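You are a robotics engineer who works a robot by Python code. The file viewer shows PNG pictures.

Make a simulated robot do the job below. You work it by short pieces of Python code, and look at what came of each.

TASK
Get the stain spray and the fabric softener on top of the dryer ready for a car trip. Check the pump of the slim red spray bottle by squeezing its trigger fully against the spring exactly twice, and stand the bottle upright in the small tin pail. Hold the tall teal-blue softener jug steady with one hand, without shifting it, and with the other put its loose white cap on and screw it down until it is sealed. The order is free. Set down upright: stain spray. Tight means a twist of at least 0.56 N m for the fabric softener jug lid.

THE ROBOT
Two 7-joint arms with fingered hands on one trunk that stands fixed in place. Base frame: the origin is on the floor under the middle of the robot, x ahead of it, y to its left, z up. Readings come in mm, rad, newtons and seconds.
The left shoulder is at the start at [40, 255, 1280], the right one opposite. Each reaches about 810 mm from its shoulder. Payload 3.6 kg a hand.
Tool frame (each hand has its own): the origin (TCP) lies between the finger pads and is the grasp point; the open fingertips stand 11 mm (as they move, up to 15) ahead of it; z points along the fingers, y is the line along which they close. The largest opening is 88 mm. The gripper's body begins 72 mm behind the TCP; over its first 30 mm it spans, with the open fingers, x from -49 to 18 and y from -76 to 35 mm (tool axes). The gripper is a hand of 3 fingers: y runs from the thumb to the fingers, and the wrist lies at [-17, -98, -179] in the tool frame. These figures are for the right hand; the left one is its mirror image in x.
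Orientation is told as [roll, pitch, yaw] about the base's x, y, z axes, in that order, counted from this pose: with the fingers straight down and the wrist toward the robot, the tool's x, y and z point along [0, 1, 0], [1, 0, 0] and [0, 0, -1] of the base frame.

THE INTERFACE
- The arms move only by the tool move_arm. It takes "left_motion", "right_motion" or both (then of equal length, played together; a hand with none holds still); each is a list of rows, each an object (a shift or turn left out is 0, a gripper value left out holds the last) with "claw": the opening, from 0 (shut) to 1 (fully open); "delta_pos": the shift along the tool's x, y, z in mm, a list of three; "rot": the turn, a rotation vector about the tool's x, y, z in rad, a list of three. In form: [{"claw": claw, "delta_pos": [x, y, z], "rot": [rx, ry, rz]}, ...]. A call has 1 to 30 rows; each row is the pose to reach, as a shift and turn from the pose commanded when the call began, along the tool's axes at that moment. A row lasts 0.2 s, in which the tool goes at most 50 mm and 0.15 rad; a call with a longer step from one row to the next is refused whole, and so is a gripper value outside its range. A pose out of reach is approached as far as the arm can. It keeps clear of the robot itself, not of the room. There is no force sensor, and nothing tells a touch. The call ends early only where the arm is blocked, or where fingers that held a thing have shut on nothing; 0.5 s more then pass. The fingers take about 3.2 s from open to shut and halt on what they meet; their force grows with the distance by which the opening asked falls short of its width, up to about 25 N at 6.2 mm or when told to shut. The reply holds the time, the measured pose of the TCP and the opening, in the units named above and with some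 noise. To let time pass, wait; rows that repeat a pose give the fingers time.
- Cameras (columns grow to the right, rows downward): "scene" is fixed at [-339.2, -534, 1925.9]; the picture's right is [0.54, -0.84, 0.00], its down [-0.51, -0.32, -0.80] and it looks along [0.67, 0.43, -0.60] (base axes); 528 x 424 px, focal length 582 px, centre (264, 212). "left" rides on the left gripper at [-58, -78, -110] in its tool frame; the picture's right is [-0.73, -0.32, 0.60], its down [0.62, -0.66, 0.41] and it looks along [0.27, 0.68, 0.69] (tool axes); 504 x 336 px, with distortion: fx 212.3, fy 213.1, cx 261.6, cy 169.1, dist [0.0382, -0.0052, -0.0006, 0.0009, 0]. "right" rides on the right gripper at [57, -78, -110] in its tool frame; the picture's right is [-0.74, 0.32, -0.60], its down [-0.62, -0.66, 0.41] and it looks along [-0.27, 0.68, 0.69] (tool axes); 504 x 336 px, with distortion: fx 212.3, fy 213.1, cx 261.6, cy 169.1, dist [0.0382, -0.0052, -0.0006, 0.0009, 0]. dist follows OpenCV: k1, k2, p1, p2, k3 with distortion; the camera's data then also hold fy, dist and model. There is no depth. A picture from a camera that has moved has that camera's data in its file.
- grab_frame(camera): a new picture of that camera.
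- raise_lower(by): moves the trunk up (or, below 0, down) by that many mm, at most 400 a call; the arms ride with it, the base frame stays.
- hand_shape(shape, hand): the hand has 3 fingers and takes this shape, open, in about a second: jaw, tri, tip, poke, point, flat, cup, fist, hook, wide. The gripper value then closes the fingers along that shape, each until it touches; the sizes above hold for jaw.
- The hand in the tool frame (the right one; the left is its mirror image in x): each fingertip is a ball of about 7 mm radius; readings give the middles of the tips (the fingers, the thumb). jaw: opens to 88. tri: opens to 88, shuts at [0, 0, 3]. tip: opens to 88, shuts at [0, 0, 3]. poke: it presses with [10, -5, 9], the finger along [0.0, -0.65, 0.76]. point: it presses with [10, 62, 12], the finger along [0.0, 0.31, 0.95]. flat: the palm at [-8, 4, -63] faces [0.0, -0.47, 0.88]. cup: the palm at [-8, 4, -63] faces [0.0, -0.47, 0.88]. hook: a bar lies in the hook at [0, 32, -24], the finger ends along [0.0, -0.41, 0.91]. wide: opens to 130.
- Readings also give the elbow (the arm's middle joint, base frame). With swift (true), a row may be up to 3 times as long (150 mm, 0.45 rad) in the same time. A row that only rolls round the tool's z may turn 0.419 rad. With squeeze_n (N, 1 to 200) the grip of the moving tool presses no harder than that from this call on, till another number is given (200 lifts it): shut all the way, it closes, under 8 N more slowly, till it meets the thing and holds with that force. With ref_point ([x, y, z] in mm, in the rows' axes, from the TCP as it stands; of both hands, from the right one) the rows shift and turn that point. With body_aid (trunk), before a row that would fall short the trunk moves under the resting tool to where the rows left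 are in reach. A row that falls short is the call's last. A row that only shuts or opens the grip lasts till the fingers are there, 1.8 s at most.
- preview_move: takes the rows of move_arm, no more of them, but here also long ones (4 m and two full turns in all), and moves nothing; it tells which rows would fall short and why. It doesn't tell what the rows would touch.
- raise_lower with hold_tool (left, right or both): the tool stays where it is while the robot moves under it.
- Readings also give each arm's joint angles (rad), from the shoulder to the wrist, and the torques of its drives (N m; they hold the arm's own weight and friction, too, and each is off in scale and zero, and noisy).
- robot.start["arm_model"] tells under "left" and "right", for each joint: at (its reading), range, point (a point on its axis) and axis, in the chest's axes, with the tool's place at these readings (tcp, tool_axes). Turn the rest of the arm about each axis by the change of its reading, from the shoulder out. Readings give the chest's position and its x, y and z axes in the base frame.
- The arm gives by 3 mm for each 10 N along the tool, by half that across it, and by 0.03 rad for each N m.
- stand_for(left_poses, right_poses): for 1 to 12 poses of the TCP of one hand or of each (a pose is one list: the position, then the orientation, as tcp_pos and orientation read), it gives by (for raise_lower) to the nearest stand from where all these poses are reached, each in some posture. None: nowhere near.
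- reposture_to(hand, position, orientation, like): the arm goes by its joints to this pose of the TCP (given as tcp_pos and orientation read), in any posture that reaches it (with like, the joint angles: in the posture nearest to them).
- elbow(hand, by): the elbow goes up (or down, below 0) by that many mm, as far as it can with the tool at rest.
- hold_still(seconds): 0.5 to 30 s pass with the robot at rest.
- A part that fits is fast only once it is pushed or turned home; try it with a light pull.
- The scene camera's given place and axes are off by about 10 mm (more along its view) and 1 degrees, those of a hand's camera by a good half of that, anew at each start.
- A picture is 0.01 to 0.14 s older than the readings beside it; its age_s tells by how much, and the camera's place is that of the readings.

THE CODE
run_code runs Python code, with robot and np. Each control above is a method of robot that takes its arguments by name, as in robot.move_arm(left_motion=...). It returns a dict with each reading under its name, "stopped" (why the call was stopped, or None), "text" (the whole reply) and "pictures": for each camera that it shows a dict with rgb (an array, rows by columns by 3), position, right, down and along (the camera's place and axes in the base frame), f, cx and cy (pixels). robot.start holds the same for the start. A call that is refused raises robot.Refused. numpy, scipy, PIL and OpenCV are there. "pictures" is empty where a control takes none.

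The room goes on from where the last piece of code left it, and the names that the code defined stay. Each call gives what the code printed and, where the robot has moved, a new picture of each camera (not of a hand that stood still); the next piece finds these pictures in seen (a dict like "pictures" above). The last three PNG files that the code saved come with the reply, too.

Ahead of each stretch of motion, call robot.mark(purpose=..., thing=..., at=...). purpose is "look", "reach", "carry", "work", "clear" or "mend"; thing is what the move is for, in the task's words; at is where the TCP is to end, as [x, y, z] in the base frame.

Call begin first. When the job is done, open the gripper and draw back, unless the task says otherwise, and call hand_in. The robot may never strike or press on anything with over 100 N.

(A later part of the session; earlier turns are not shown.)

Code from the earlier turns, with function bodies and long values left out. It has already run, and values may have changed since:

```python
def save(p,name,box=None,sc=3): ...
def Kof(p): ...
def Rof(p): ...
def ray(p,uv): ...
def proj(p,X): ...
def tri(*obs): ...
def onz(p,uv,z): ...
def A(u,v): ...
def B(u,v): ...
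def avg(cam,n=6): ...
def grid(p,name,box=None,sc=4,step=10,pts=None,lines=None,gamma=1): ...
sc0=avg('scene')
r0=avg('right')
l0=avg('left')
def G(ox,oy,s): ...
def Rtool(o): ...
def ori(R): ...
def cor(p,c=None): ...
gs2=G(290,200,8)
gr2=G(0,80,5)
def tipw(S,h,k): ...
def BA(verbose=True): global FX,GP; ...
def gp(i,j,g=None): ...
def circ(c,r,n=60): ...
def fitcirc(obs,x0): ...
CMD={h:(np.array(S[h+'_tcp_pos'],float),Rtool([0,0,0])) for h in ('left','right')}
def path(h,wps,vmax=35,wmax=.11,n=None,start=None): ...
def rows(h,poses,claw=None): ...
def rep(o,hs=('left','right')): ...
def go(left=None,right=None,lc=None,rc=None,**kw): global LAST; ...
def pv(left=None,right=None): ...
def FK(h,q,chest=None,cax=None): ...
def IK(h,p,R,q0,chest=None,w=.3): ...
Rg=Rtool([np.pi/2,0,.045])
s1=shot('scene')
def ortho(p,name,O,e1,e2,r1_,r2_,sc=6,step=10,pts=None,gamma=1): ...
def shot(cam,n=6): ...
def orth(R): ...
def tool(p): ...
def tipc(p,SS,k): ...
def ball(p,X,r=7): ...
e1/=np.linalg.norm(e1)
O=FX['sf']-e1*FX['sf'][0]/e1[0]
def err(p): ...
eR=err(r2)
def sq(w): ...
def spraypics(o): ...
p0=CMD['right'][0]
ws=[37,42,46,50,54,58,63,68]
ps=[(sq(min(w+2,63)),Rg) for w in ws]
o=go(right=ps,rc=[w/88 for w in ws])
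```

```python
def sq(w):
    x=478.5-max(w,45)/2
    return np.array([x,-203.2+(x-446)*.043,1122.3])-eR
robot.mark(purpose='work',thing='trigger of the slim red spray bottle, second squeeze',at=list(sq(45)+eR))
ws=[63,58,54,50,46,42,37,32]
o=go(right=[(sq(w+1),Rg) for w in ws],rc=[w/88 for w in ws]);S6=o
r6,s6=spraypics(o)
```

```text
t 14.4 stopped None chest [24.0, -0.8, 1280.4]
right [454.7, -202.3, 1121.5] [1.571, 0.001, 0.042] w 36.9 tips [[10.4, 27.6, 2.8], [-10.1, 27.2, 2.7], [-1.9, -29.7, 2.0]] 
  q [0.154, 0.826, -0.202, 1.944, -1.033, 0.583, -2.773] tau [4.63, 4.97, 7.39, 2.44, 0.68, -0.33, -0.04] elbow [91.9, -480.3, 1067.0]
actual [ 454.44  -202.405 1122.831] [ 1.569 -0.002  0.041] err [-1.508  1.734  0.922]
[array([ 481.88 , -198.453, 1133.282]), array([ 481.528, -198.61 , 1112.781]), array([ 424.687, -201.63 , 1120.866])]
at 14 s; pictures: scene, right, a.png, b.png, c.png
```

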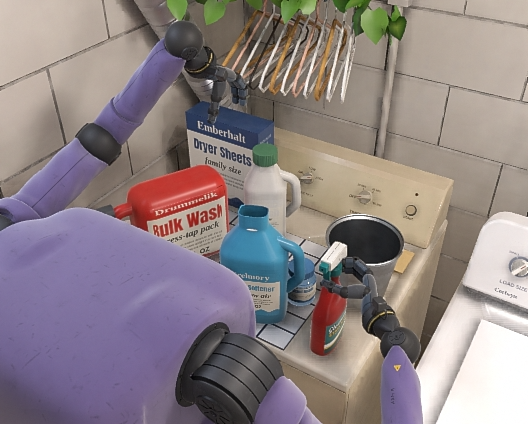

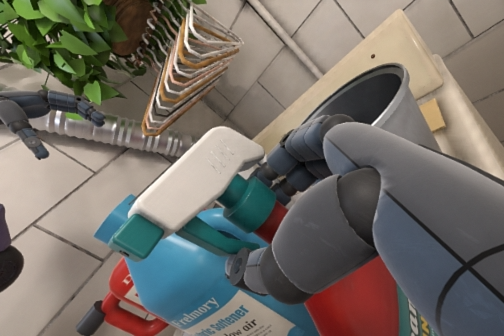

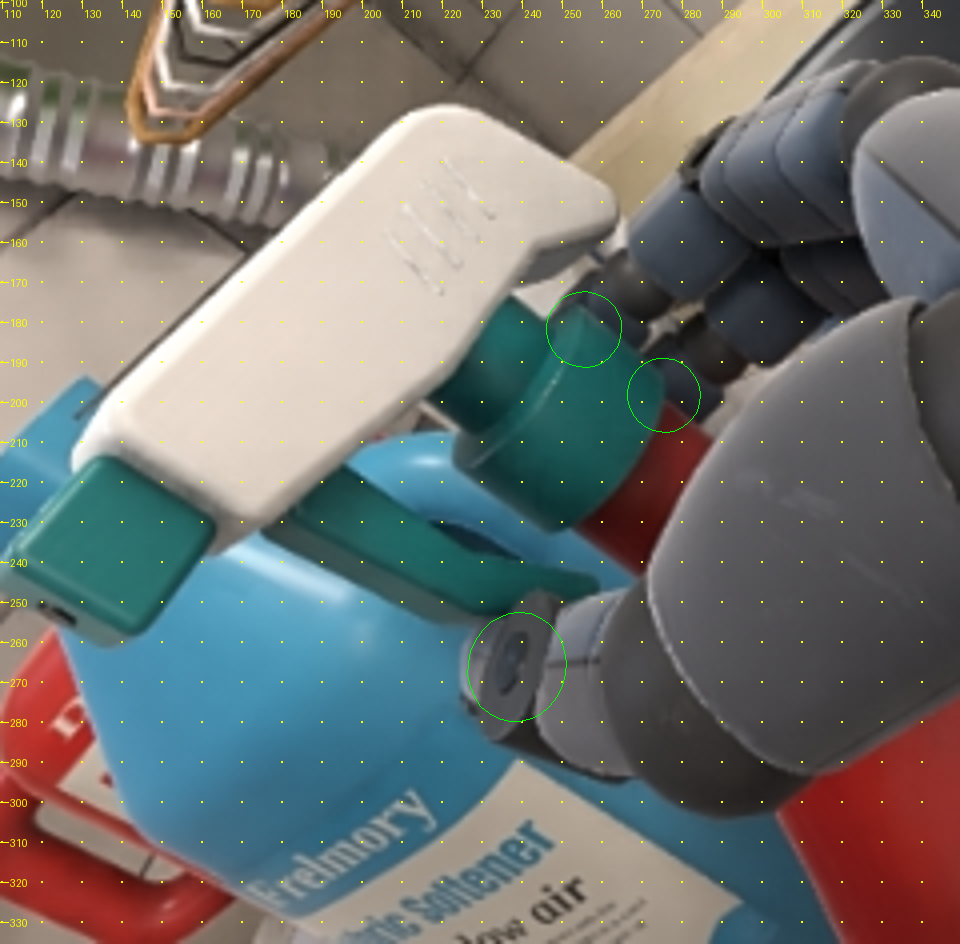

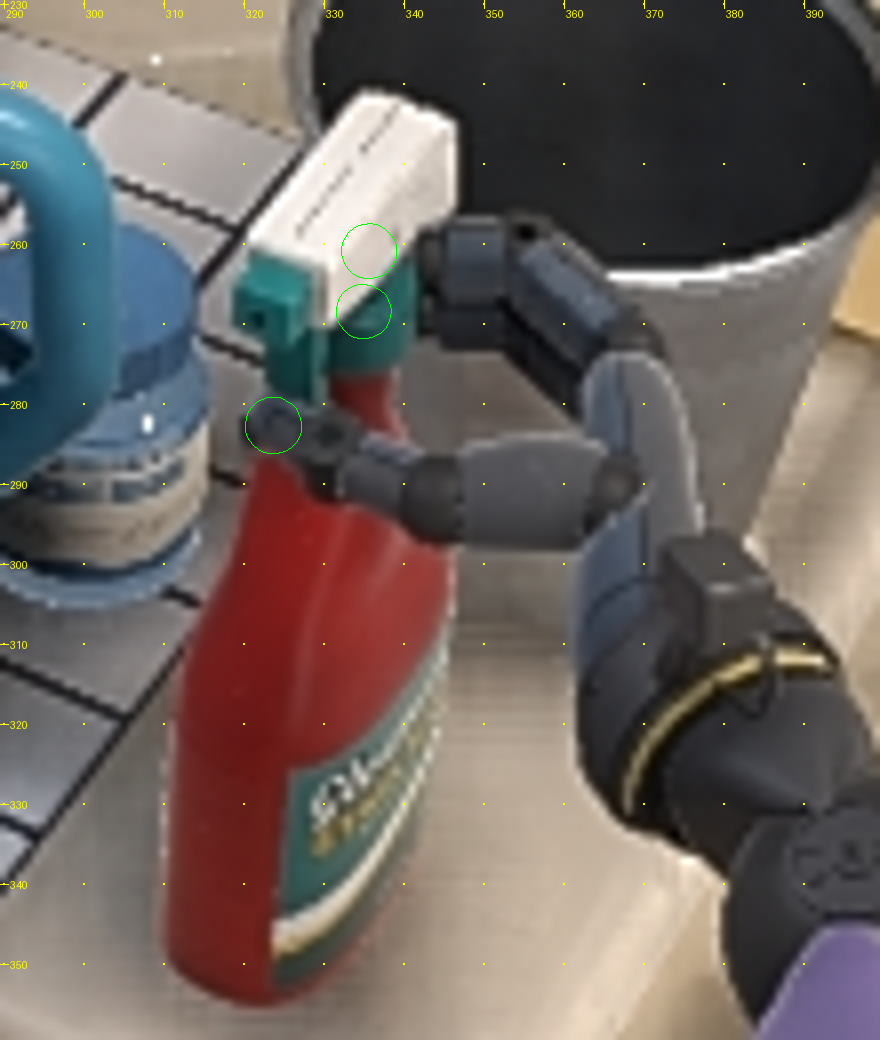

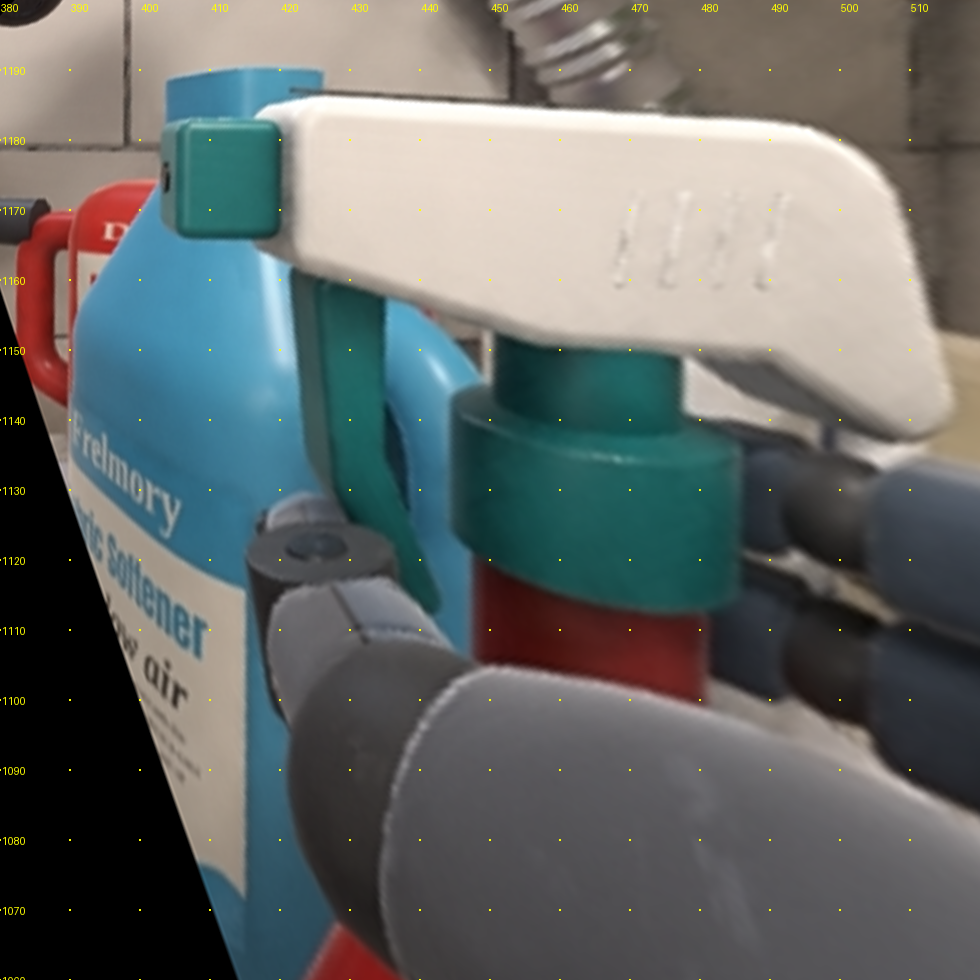

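```python
eR=np.array([-1.2,1.6,.8])
Rc=Rtool([1.12,0,.045])
ws=[37,42,46,50,54,58,63,68]
ps=[(np.array([478-min(max(w+2,45),60)/2,-203,1122.5])-eR,Rg) for w in ws]
more=[([450,-203.3,1117],1.56,68),([451,-203.3,1107],1.51,68),([452,-203.3,1100],1.46,68),([455,-203.2,1098.5],1.42,63),([458,-203,1098.5],1.38,58),([460,-203,1098.5],1.35,53),([462,-203,1098.5],1.32,48),([463,-202.8,1099],1.27,43),([463,-202.6,1100.5],1.2,38),([462.7,-202.5,1103],1.12,35)]
ps+=[(np.array(p)-eR,Rtool([r,0,.045])) for p,r,w in more];ws+=[m[2] for m in more]
pv(right=ps+[([463,-203,1290],Rc),([643,-196,1290],Rc),([643,-196,1105],Rc)])
```

```text
every row is in reach
right fingertips at the last pose, as now bent (base frame): [[668.0, -186.0, 1114.0], [669.0, -195.0, 1096.0], [613.0, -195.0, 1103.0]]
at 14 s; pictures: scene
```

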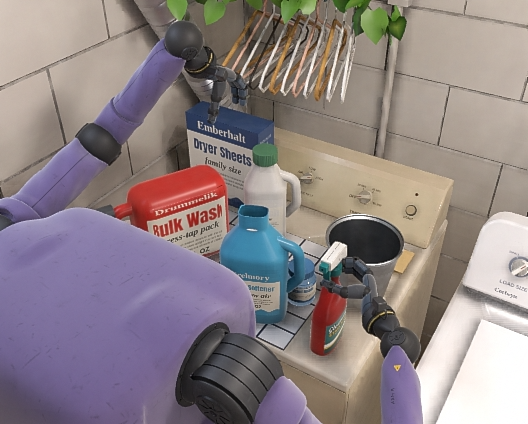

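```python
robot.mark(purpose='reach',thing='neck of the slim red spray bottle',at=[462.7,-202.5,1103])
o=go(right=ps[:12],rc=[w/88 for w in ws[:12]]);S7=o
r7,s7=spraypics(o)
```

```text
t 17.7 stopped None chest [23.9, -0.8, 1280.5]
right [455.0, -203.7, 1097.8] [1.421, 0.001, 0.042] w 64.4 tips [[10.2, 37.9, 3.9], [-10.3, 38.3, 3.4], [-0.5, -35.7, 4.2]] 
  q [0.182, 0.897, -0.267, 1.944, -1.141, 0.569, -2.744] tau [3.72, 5.63, 6.22, 1.7, 0.37, -0.16, 0.02] elbow [94.4, -495.6, 1085.9]
actual [ 455.048 -204.288 1098.742] [1.42  0.004 0.042] err [-1.152  0.512  1.042]
[array([ 492.722, -197.307, 1108.103]), array([ 493.199, -200.865, 1087.909]), array([ 419.204, -201.719, 1097.746])]
at 18 s; pictures: scene, right, a.png, b.png, c.png
```

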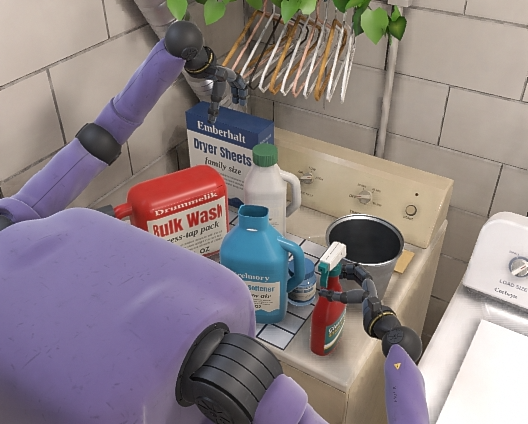

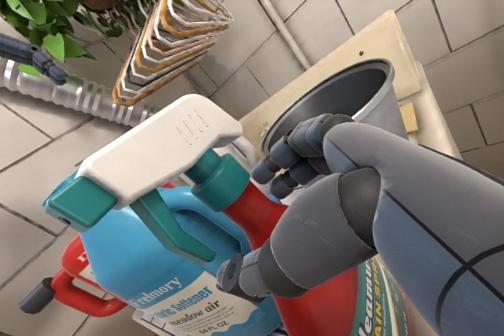

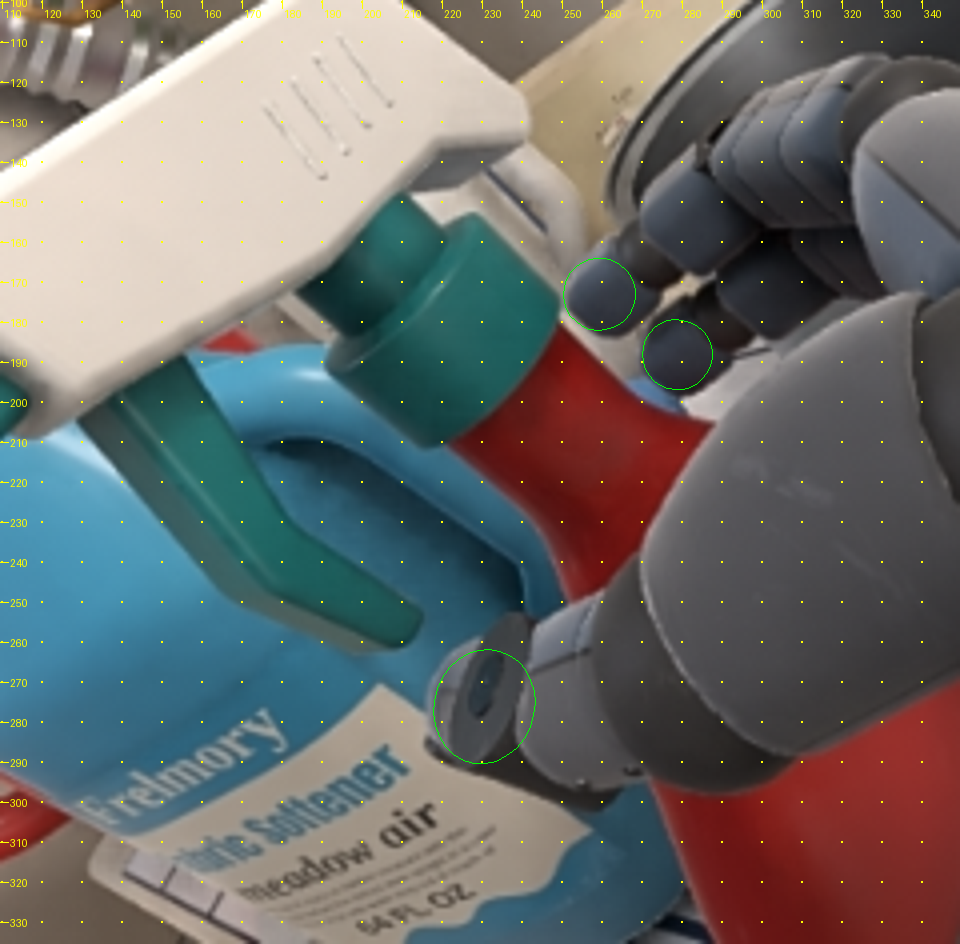

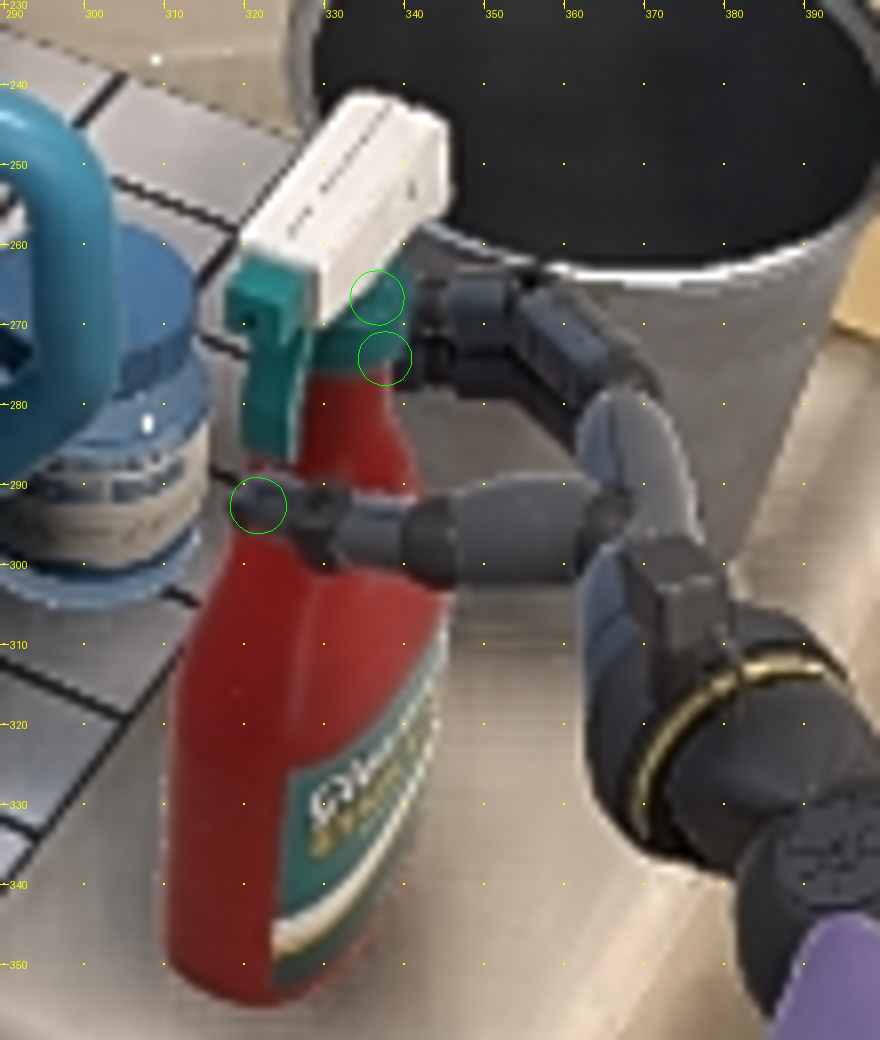

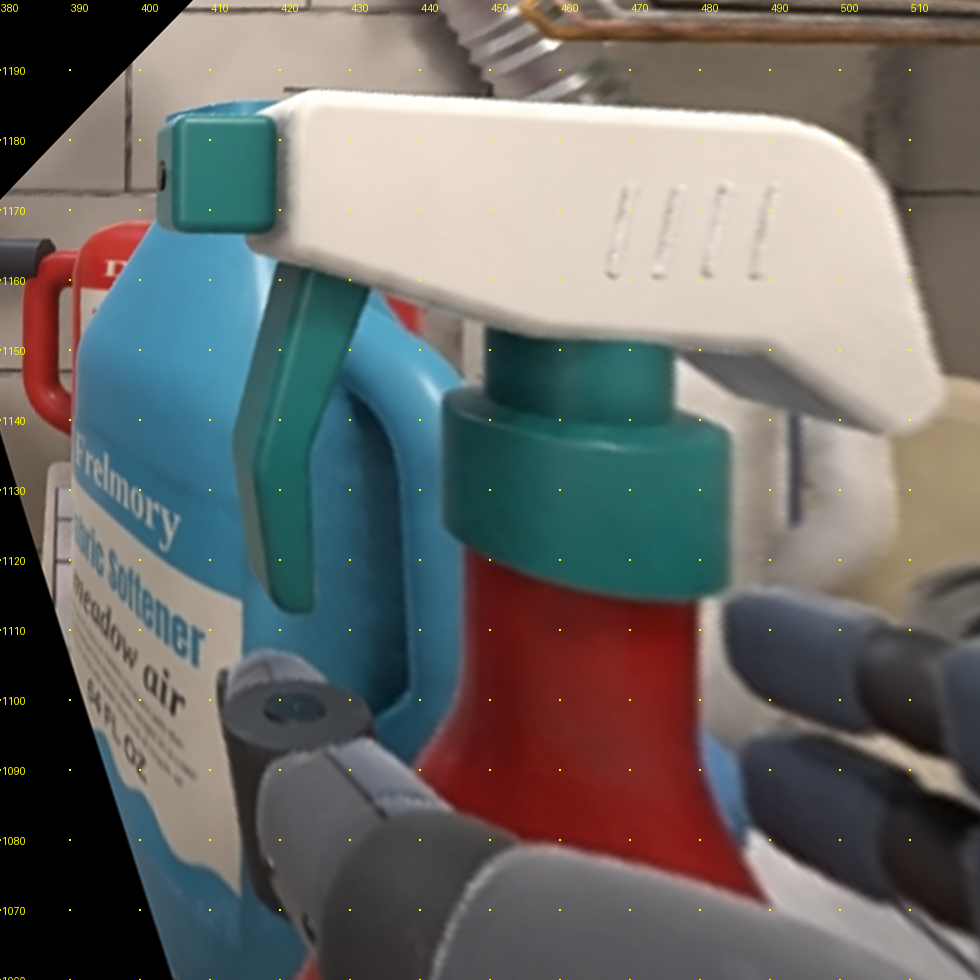

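```python
more=[([458,-203.2,1099],1.38,58),([460,-203,1099],1.35,53),([461.5,-203,1099.5],1.31,48),([462.3,-202.8,1100.5],1.26,43),([462.3,-202.6,1102.5],1.2,38),([462,-202.5,1105],1.14,34),([462,-202.5,1105.5],1.12,30),([462,-202.5,1105.5],1.12,16)]
ps=[(np.array(p)-eR,Rtool([r,0,.045])) for p,r,w in more];ws=[m[2] for m in more]
o=go(right=ps,rc=[w/88 for w in ws]);S8=o
r8,s8=spraypics(o)
s_,r_,l_=cor(sc0),cor(r0),cor(l0)
rim=[(s_,gs2(*q)) for q in [(286,295),(540,112),(912,350),(660,525),(450,482),(350,183),(720,148),(830,485)]]+[(r_,gr2(*q)) for q in [(478,225),(710,45),(1049,340),(840,510),(540,97),(640,460),(960,155),(980,467)]]+[(l_,B(*q)) for q in [(1310,340),(1345,262),(1400,215),(1500,168),(1360,420),(1500,464)]]
print('rim',fitcirc(rim,[620,-190,1060,80]))
```

```text
t 20.8 stopped None chest [23.2, -1.7, 1279.2]
right [461.6, -202.2, 1105.2] [1.119, -0.002, 0.045] w 22.4 tips [[10.0, 17.4, 3.1], [-9.7, 18.2, 2.7], [0.1, -20.1, 1.3]] 
  q [0.433, 1.087, -0.494, 2.037, -1.508, 0.559, -2.384] tau [4.16, 5.56, 7.36, 0.81, 0.24, -0.45, 0.04] elbow [118.4, -523.7, 1143.8]
actual [ 462.403 -201.928 1105.788] [ 1.119 -0.004  0.043] err [-0.797  2.172  1.088]
[array([ 479.45 , -194.027, 1113.491]), array([ 480.7  , -202.95 , 1095.949]), array([ 442.271, -201.583, 1105.237])]
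rim (array([ 644.667, -193.523, 1075.127,   89.947]), array([-1.754,  3.229, -1.091,  0.563, -1.868, -2.412, -1.189,  2.063, -0.624,  2.528, -1.283,  0.694, -0.067,  0.916, -0.717, -0.024, -0.107, -1.01 , -0.082,
        0.395,  1.073,  0.767]))
at 21 s; pictures: scene, right, a.png, b.png, c.png
```

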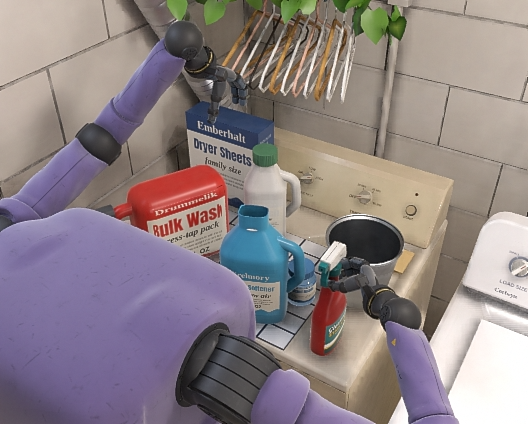

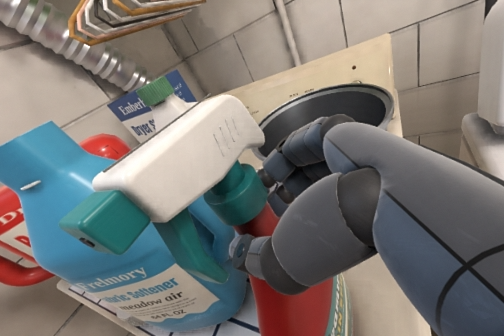

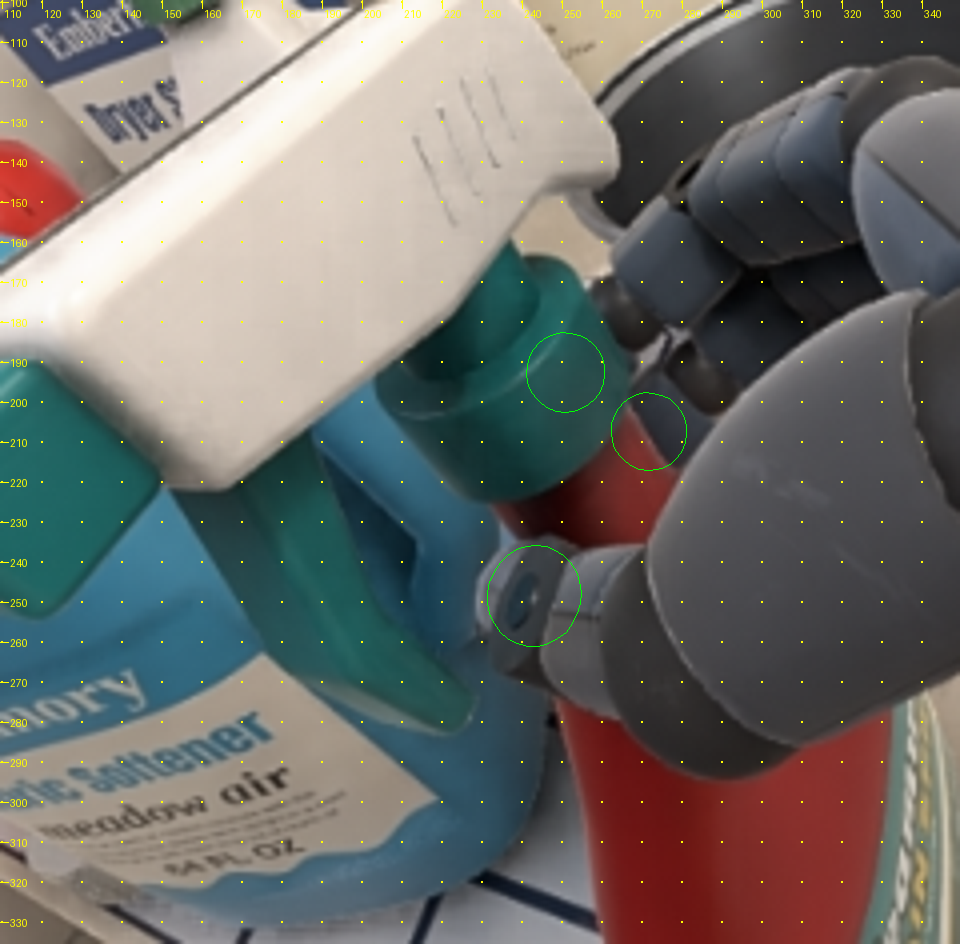

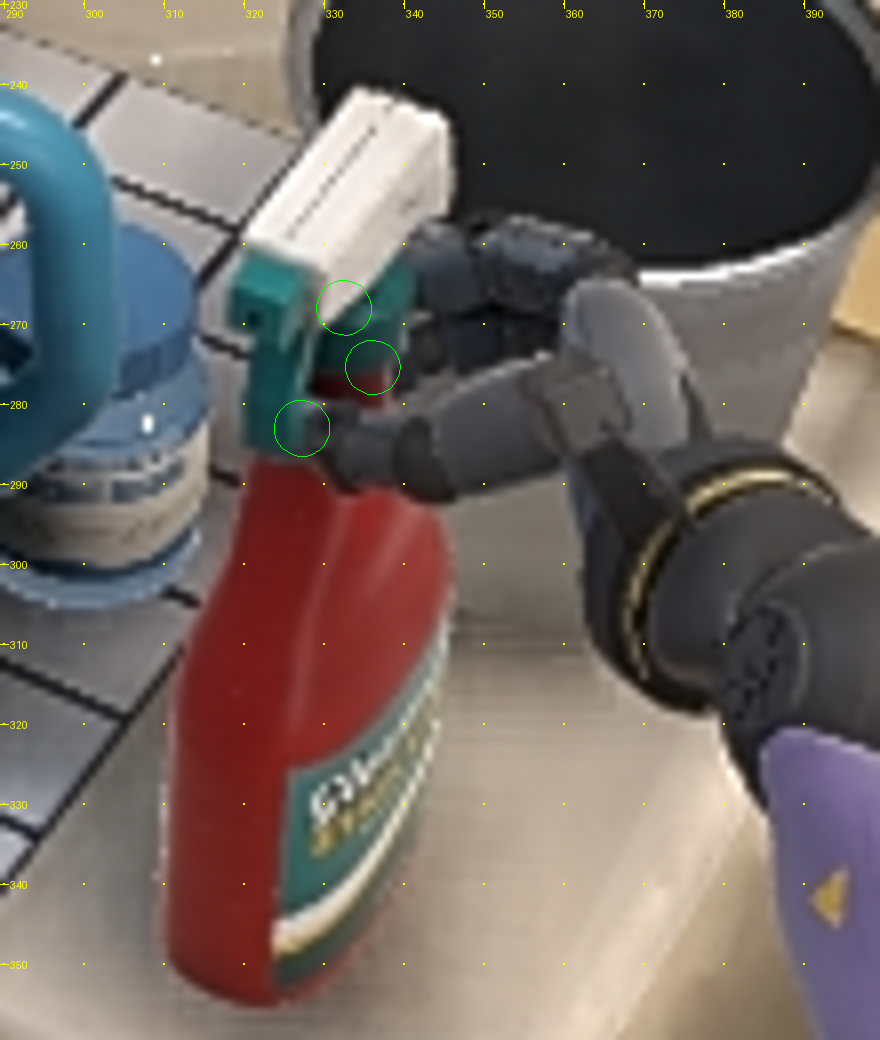

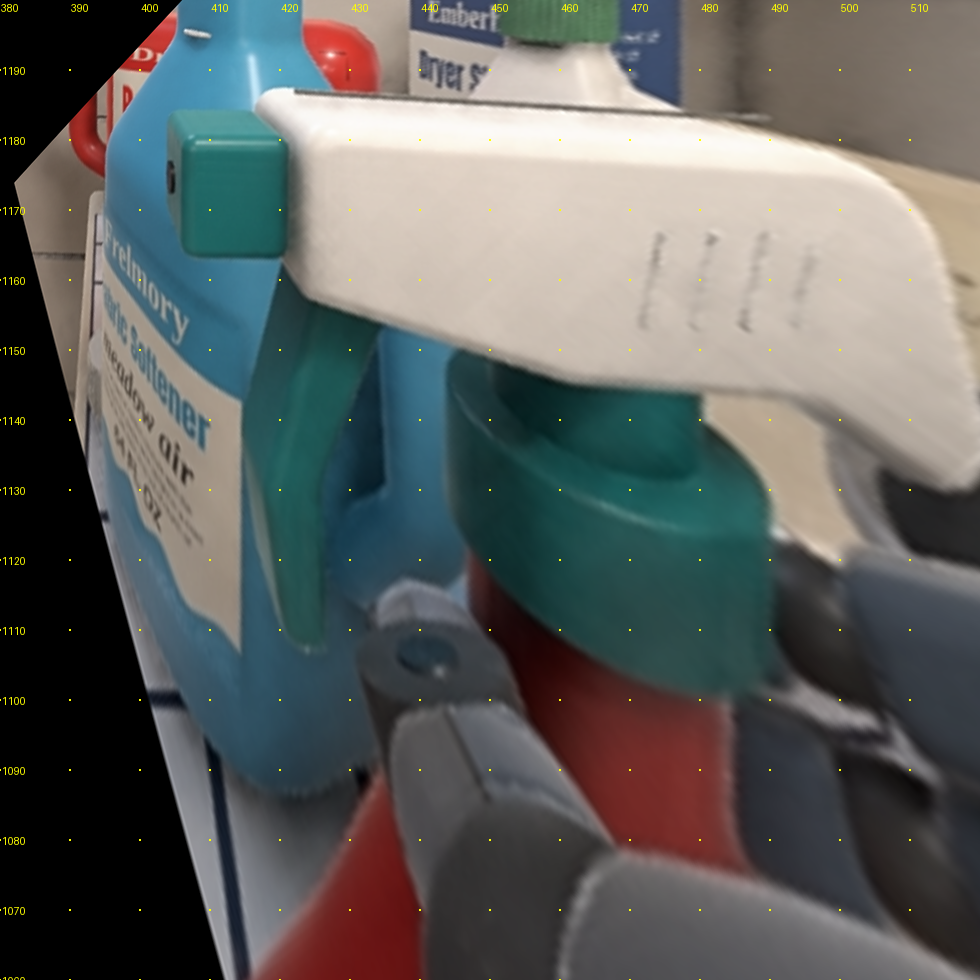

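```python
robot.mark(purpose='carry',thing='slim red spray bottle into the small tin pail',at=[644.5,-195.5,1108])
p0=CMD['right'][0]
ps=path('right',[(p0+[1,0,50],Rc),(p0+[18,0,172],Rc)],vmax=22)
o=go(right=ps);S9=o
r9=shot('right');s9=shot('scene');err(r9)
grid(cor(r9),'a.png',None,3,20)
t,R=tool(r9)
grid(cor(s9),'b.png',(290,150,430,330),6,lines=[[t+[0,2,80],t+[0,2,-190]],circ([644.7,-193.5,1075],90)])
```

```text
t 23.2 stopped None chest [24.6, -1.0, 1279.9]
right [478.3, -202.0, 1277.7] [1.118, 0.002, 0.043] w 21.4 tips [[10.0, 17.4, 3.1], [-9.7, 18.2, 2.7], [0.1, -20.1, 1.3]] 
  q [0.927, 1.051, -0.463, 2.018, -1.489, 0.934, -2.035] tau [7.85, 3.17, 10.27, -0.5, 0.47, -1.44, 0.26] elbow [185.7, -520.8, 1192.7]
actual [ 479.287 -202.669 1277.443] [1.118 0.    0.043] err [-1.913  1.431  0.743]
at 23 s; pictures: scene, right, a.png, b.png
```

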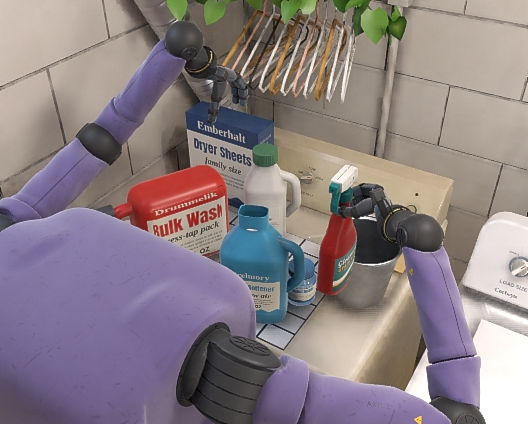

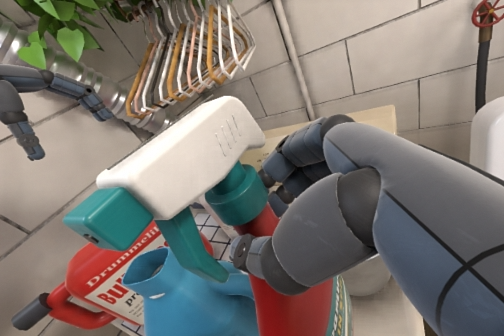

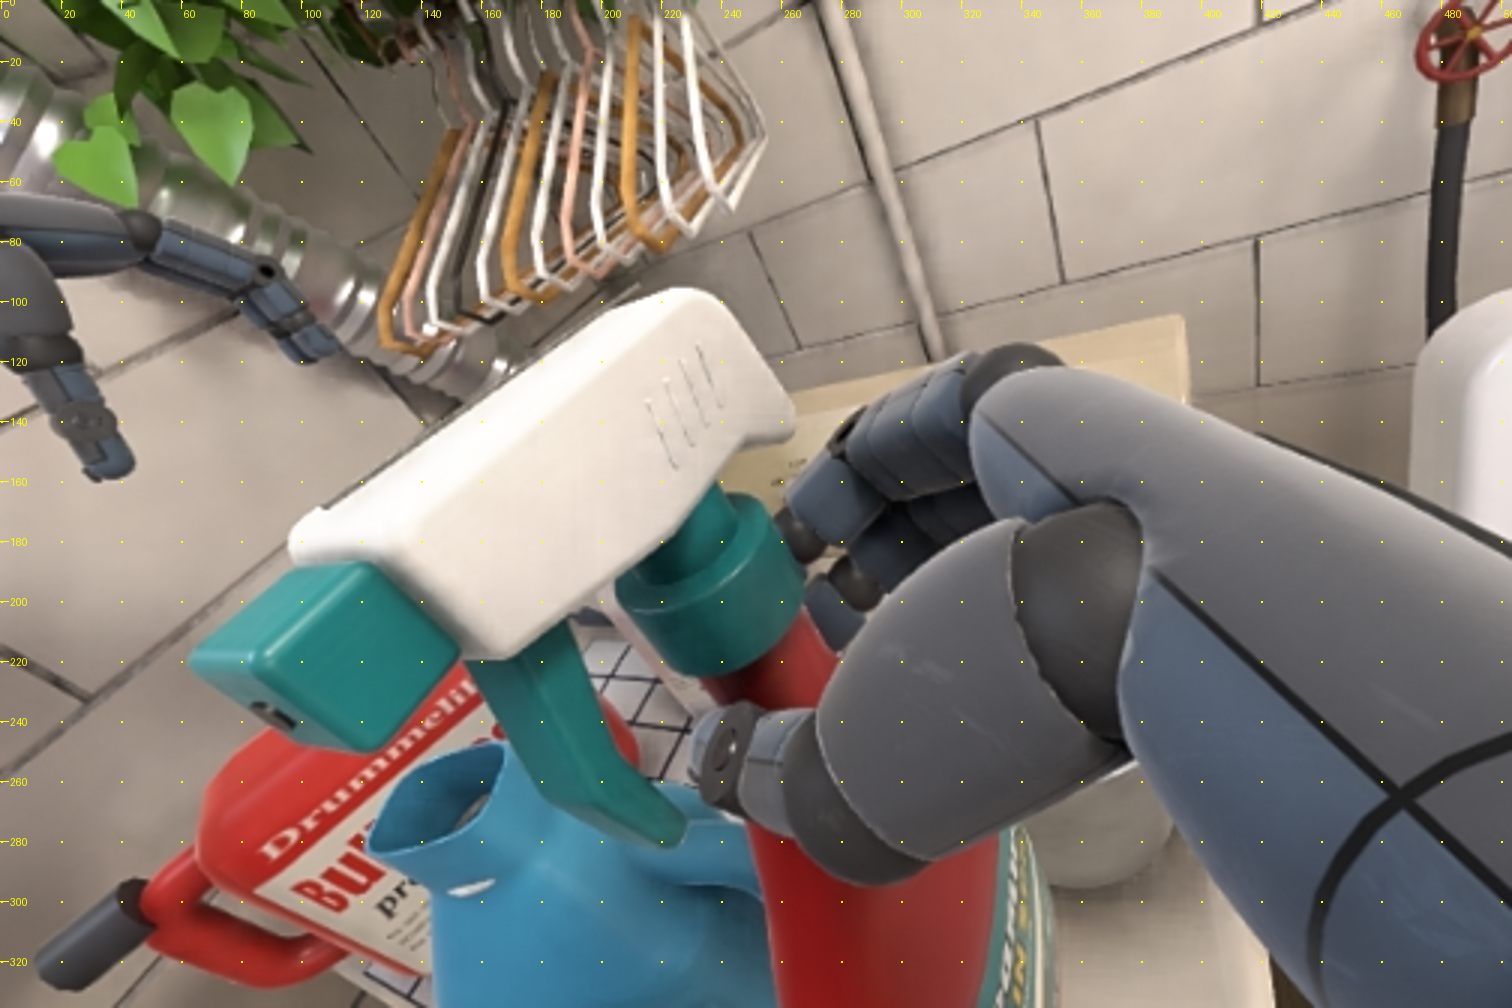

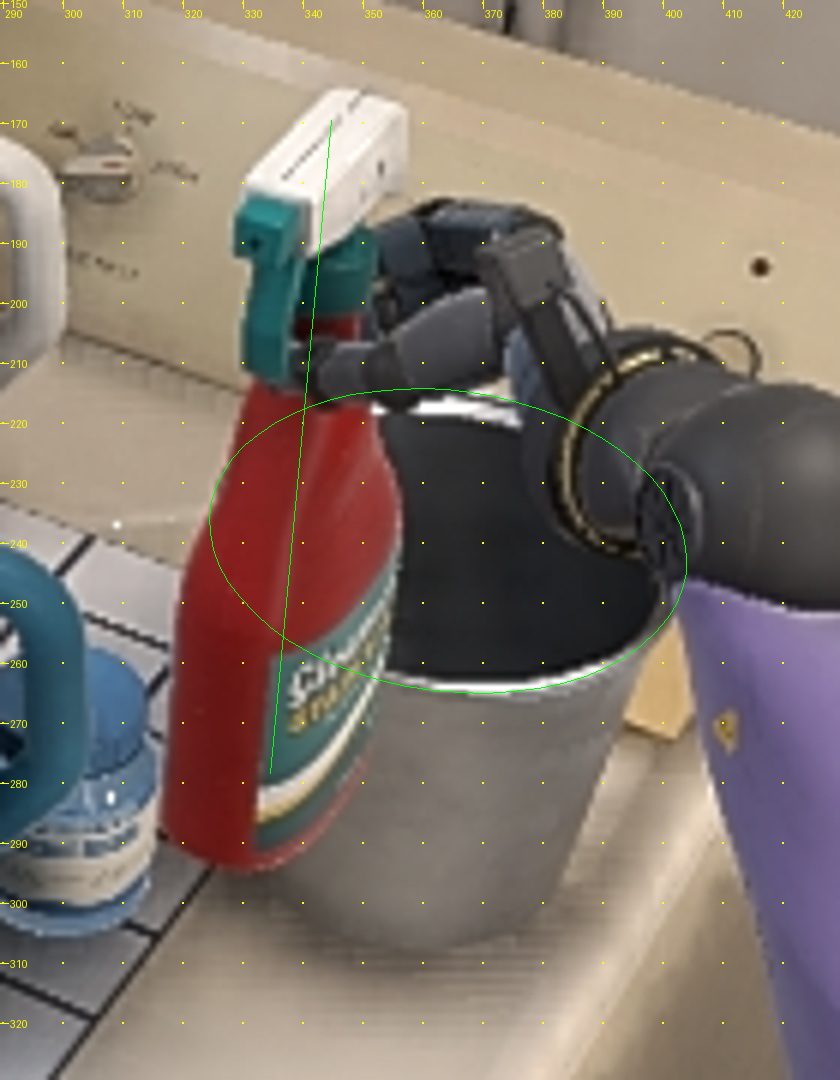

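```python
def sup(c,a,b,yaw,n=2.5,N=80):
    t=np.linspace(0,2*np.pi,N);x=a*np.sign(np.cos(t))*np.abs(np.cos(t))**(2/n);y=b*np.sign(np.sin(t))*np.abs(np.sin(t))**(2/n)
    return np.c_[c[0]+x*np.cos(yaw)-y*np.sin(yaw),c[1]+x*np.sin(yaw)+y*np.cos(yaw),np.full(N,c[2])]
c0=np.array([458,-200.3,915.]);d=tool(r9)[0]-tool(r8)[0]
L=lambda c:[sup(c+[0,0,z],52,29,.043) for z in (5,115)]
grid(cor(s1),'a.png',(290,230,400,360),6,lines=L(c0)+[circ([644.7,-193.5,915],67)])
grid(cor(s9),'b.png',(290,170,400,310),6,lines=L(c0+d))
grid(cor(r0),'c.png',(0,80,220,336),4,lines=L(c0)+[circ([644.7,-193.5,915],67),circ([644.7,-193.5,1075],90)])
```

```text
at 23 s; pictures: a.png, b.png, c.png
```

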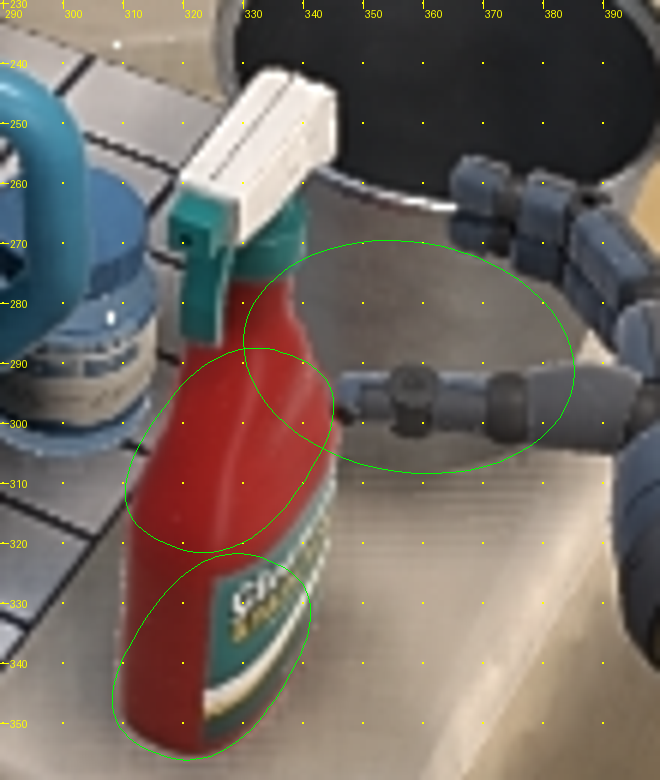

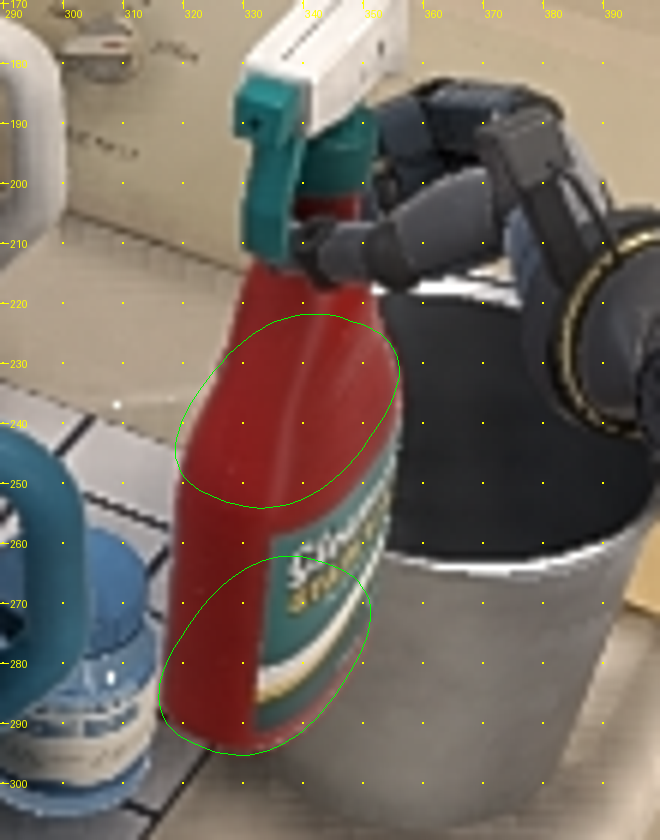

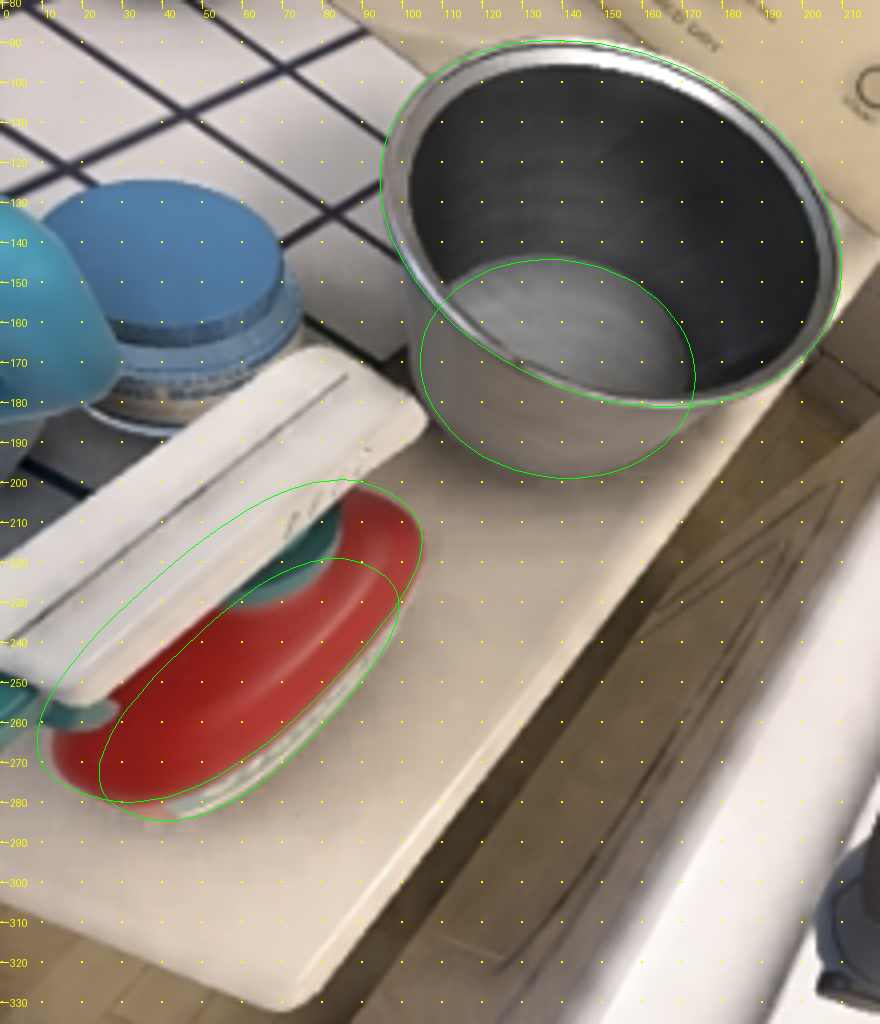

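```python
eR=np.array([-1.5,1.6,.8])
T=np.array([648.5,-195,1118.])-eR
ps=path('right',[([520,-203,1297],Rc),([615,-198,1299],Rc),([T[0],T[1],1270],Rc),(T,Rc)],vmax=20)
print(len(ps))
o=go(right=ps);S10=o
r10=shot('right');s10=shot('scene');err(r10)
t,R=tool(r10)
grid(cor(r10),'a.png',None,3,20,lines=[circ([644.7,-193.5,1075],90)])
grid(cor(s10),'b.png',(300,150,460,330),6,lines=[circ([644.7,-193.5,1075],90)]+L(c0+t-tool(r8)[0]))
```

```text
20
t 28.0 stopped None chest [25.8, -1.1, 1278.6]
right [649.9, -194.4, 1118.4] [1.118, 0.0, 0.043] w 21.4 tips [[10.0, 17.4, 3.1], [-9.7, 18.2, 2.7], [0.0, -21.0, 2.2]] 
  q [0.979, 0.567, -0.593, 1.155, -1.45, 0.902, -2.768] tau [12.13, 2.07, 8.98, 3.61, 1.3, -0.74, 0.24] elbow [272.4, -407.8, 1137.3]
actual [ 650.776 -194.376 1116.925] [ 1.117 -0.001  0.042] err [ 0.776  2.224 -0.275]
at 28 s; pictures: scene, right, a.png, b.png
```

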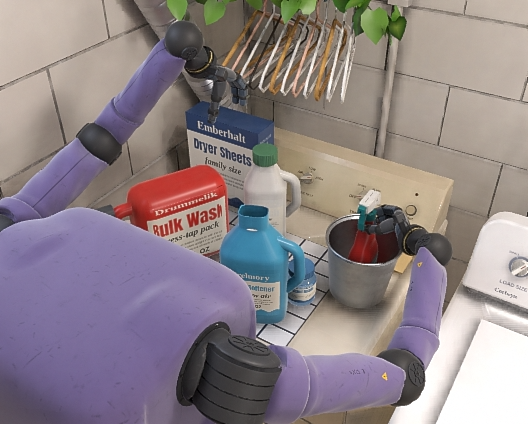

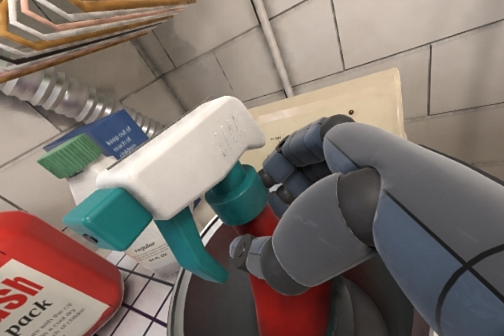

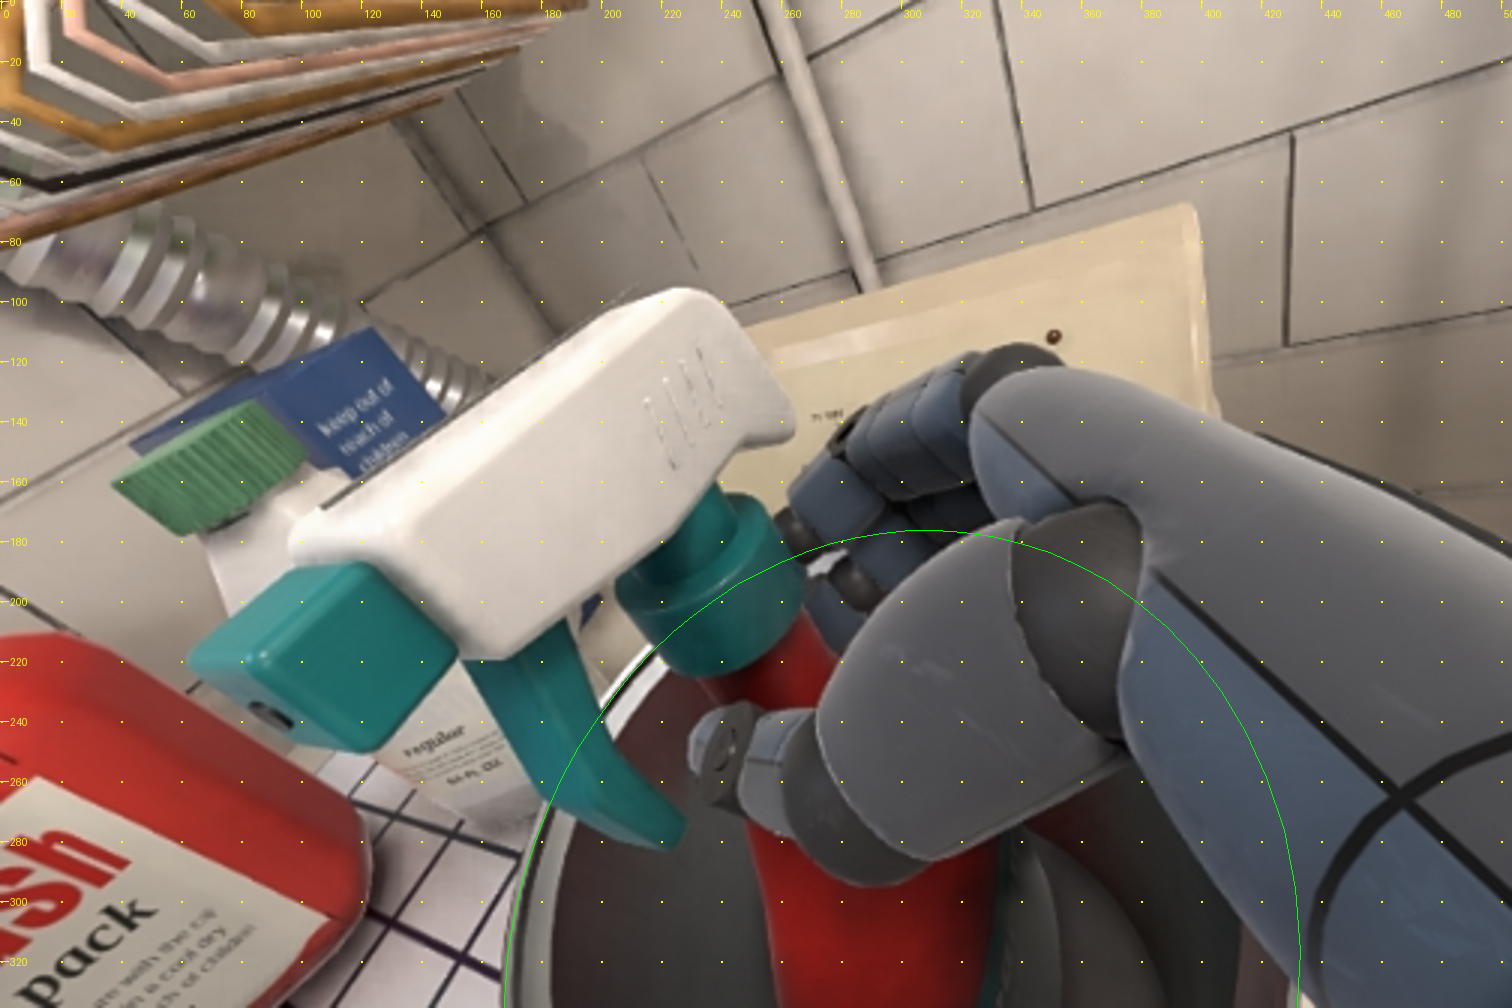

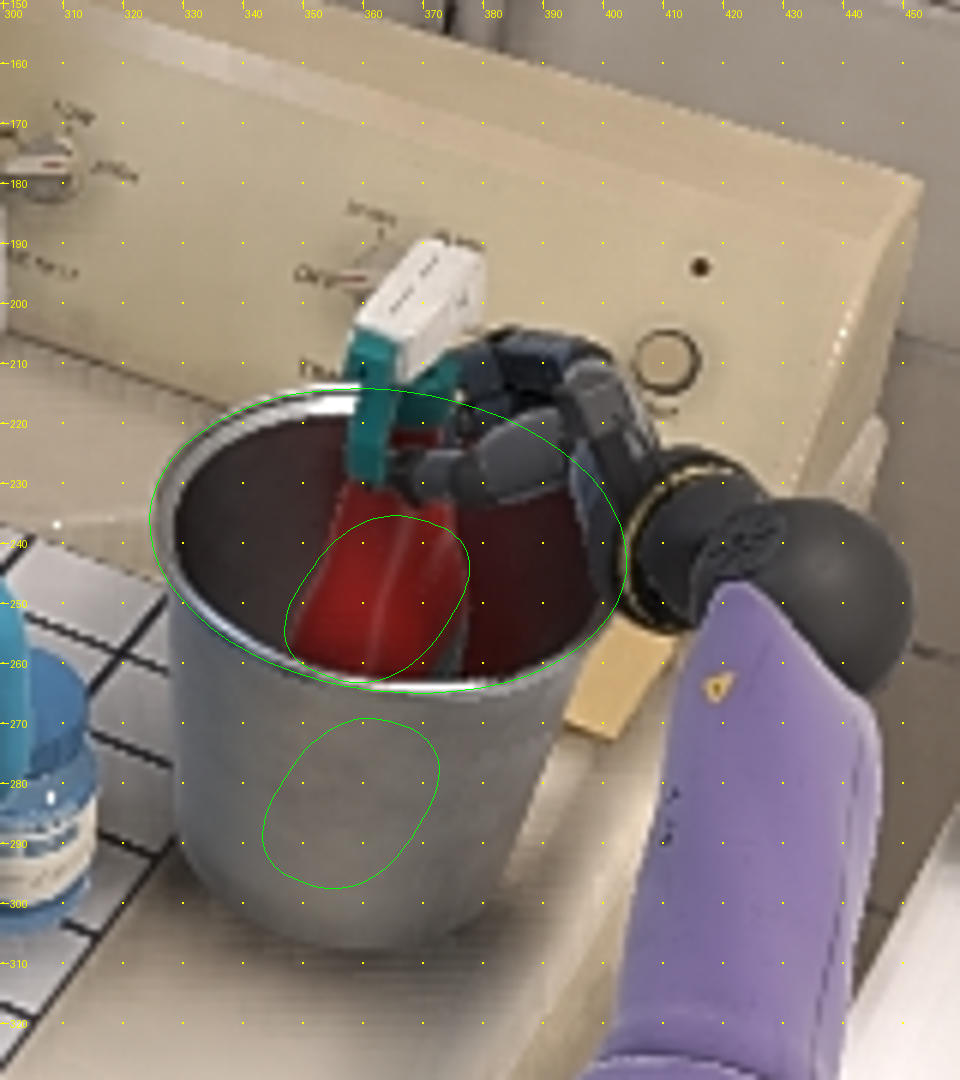

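```python
p0=CMD['right'][0]
o=go(right=[(p0+np.array([-1.5,-.5,-9.5])*f,Rc) for f in (.45,.8,1)]);S11=o
r11=shot('right');s11=shot('scene');err(r11)
grid(cor(r11),'a.png',None,3,20,lines=[circ([644.7,-193.5,1075],90)])
```

```text
t 28.9 stopped None chest [25.3, -0.2, 1279.9]
right [648.1, -194.9, 1111.9] [1.119, -0.004, 0.041] w 21.5 tips [[10.0, 17.4, 3.1], [-9.7, 18.2, 2.7], [0.0, -21.0, 2.2]] 
  q [0.962, 0.567, -0.59, 1.159, -1.443, 0.895, -2.784] tau [9.31, 2.48, 6.37, 2.25, 0.63, -0.36, -0.01] elbow [270.2, -407.0, 1132.3]
actual [ 647.203 -195.694 1110.859] [ 1.118 -0.002  0.041] err [-1.297  1.406  3.159]
at 29 s; pictures: scene, right, a.png
```

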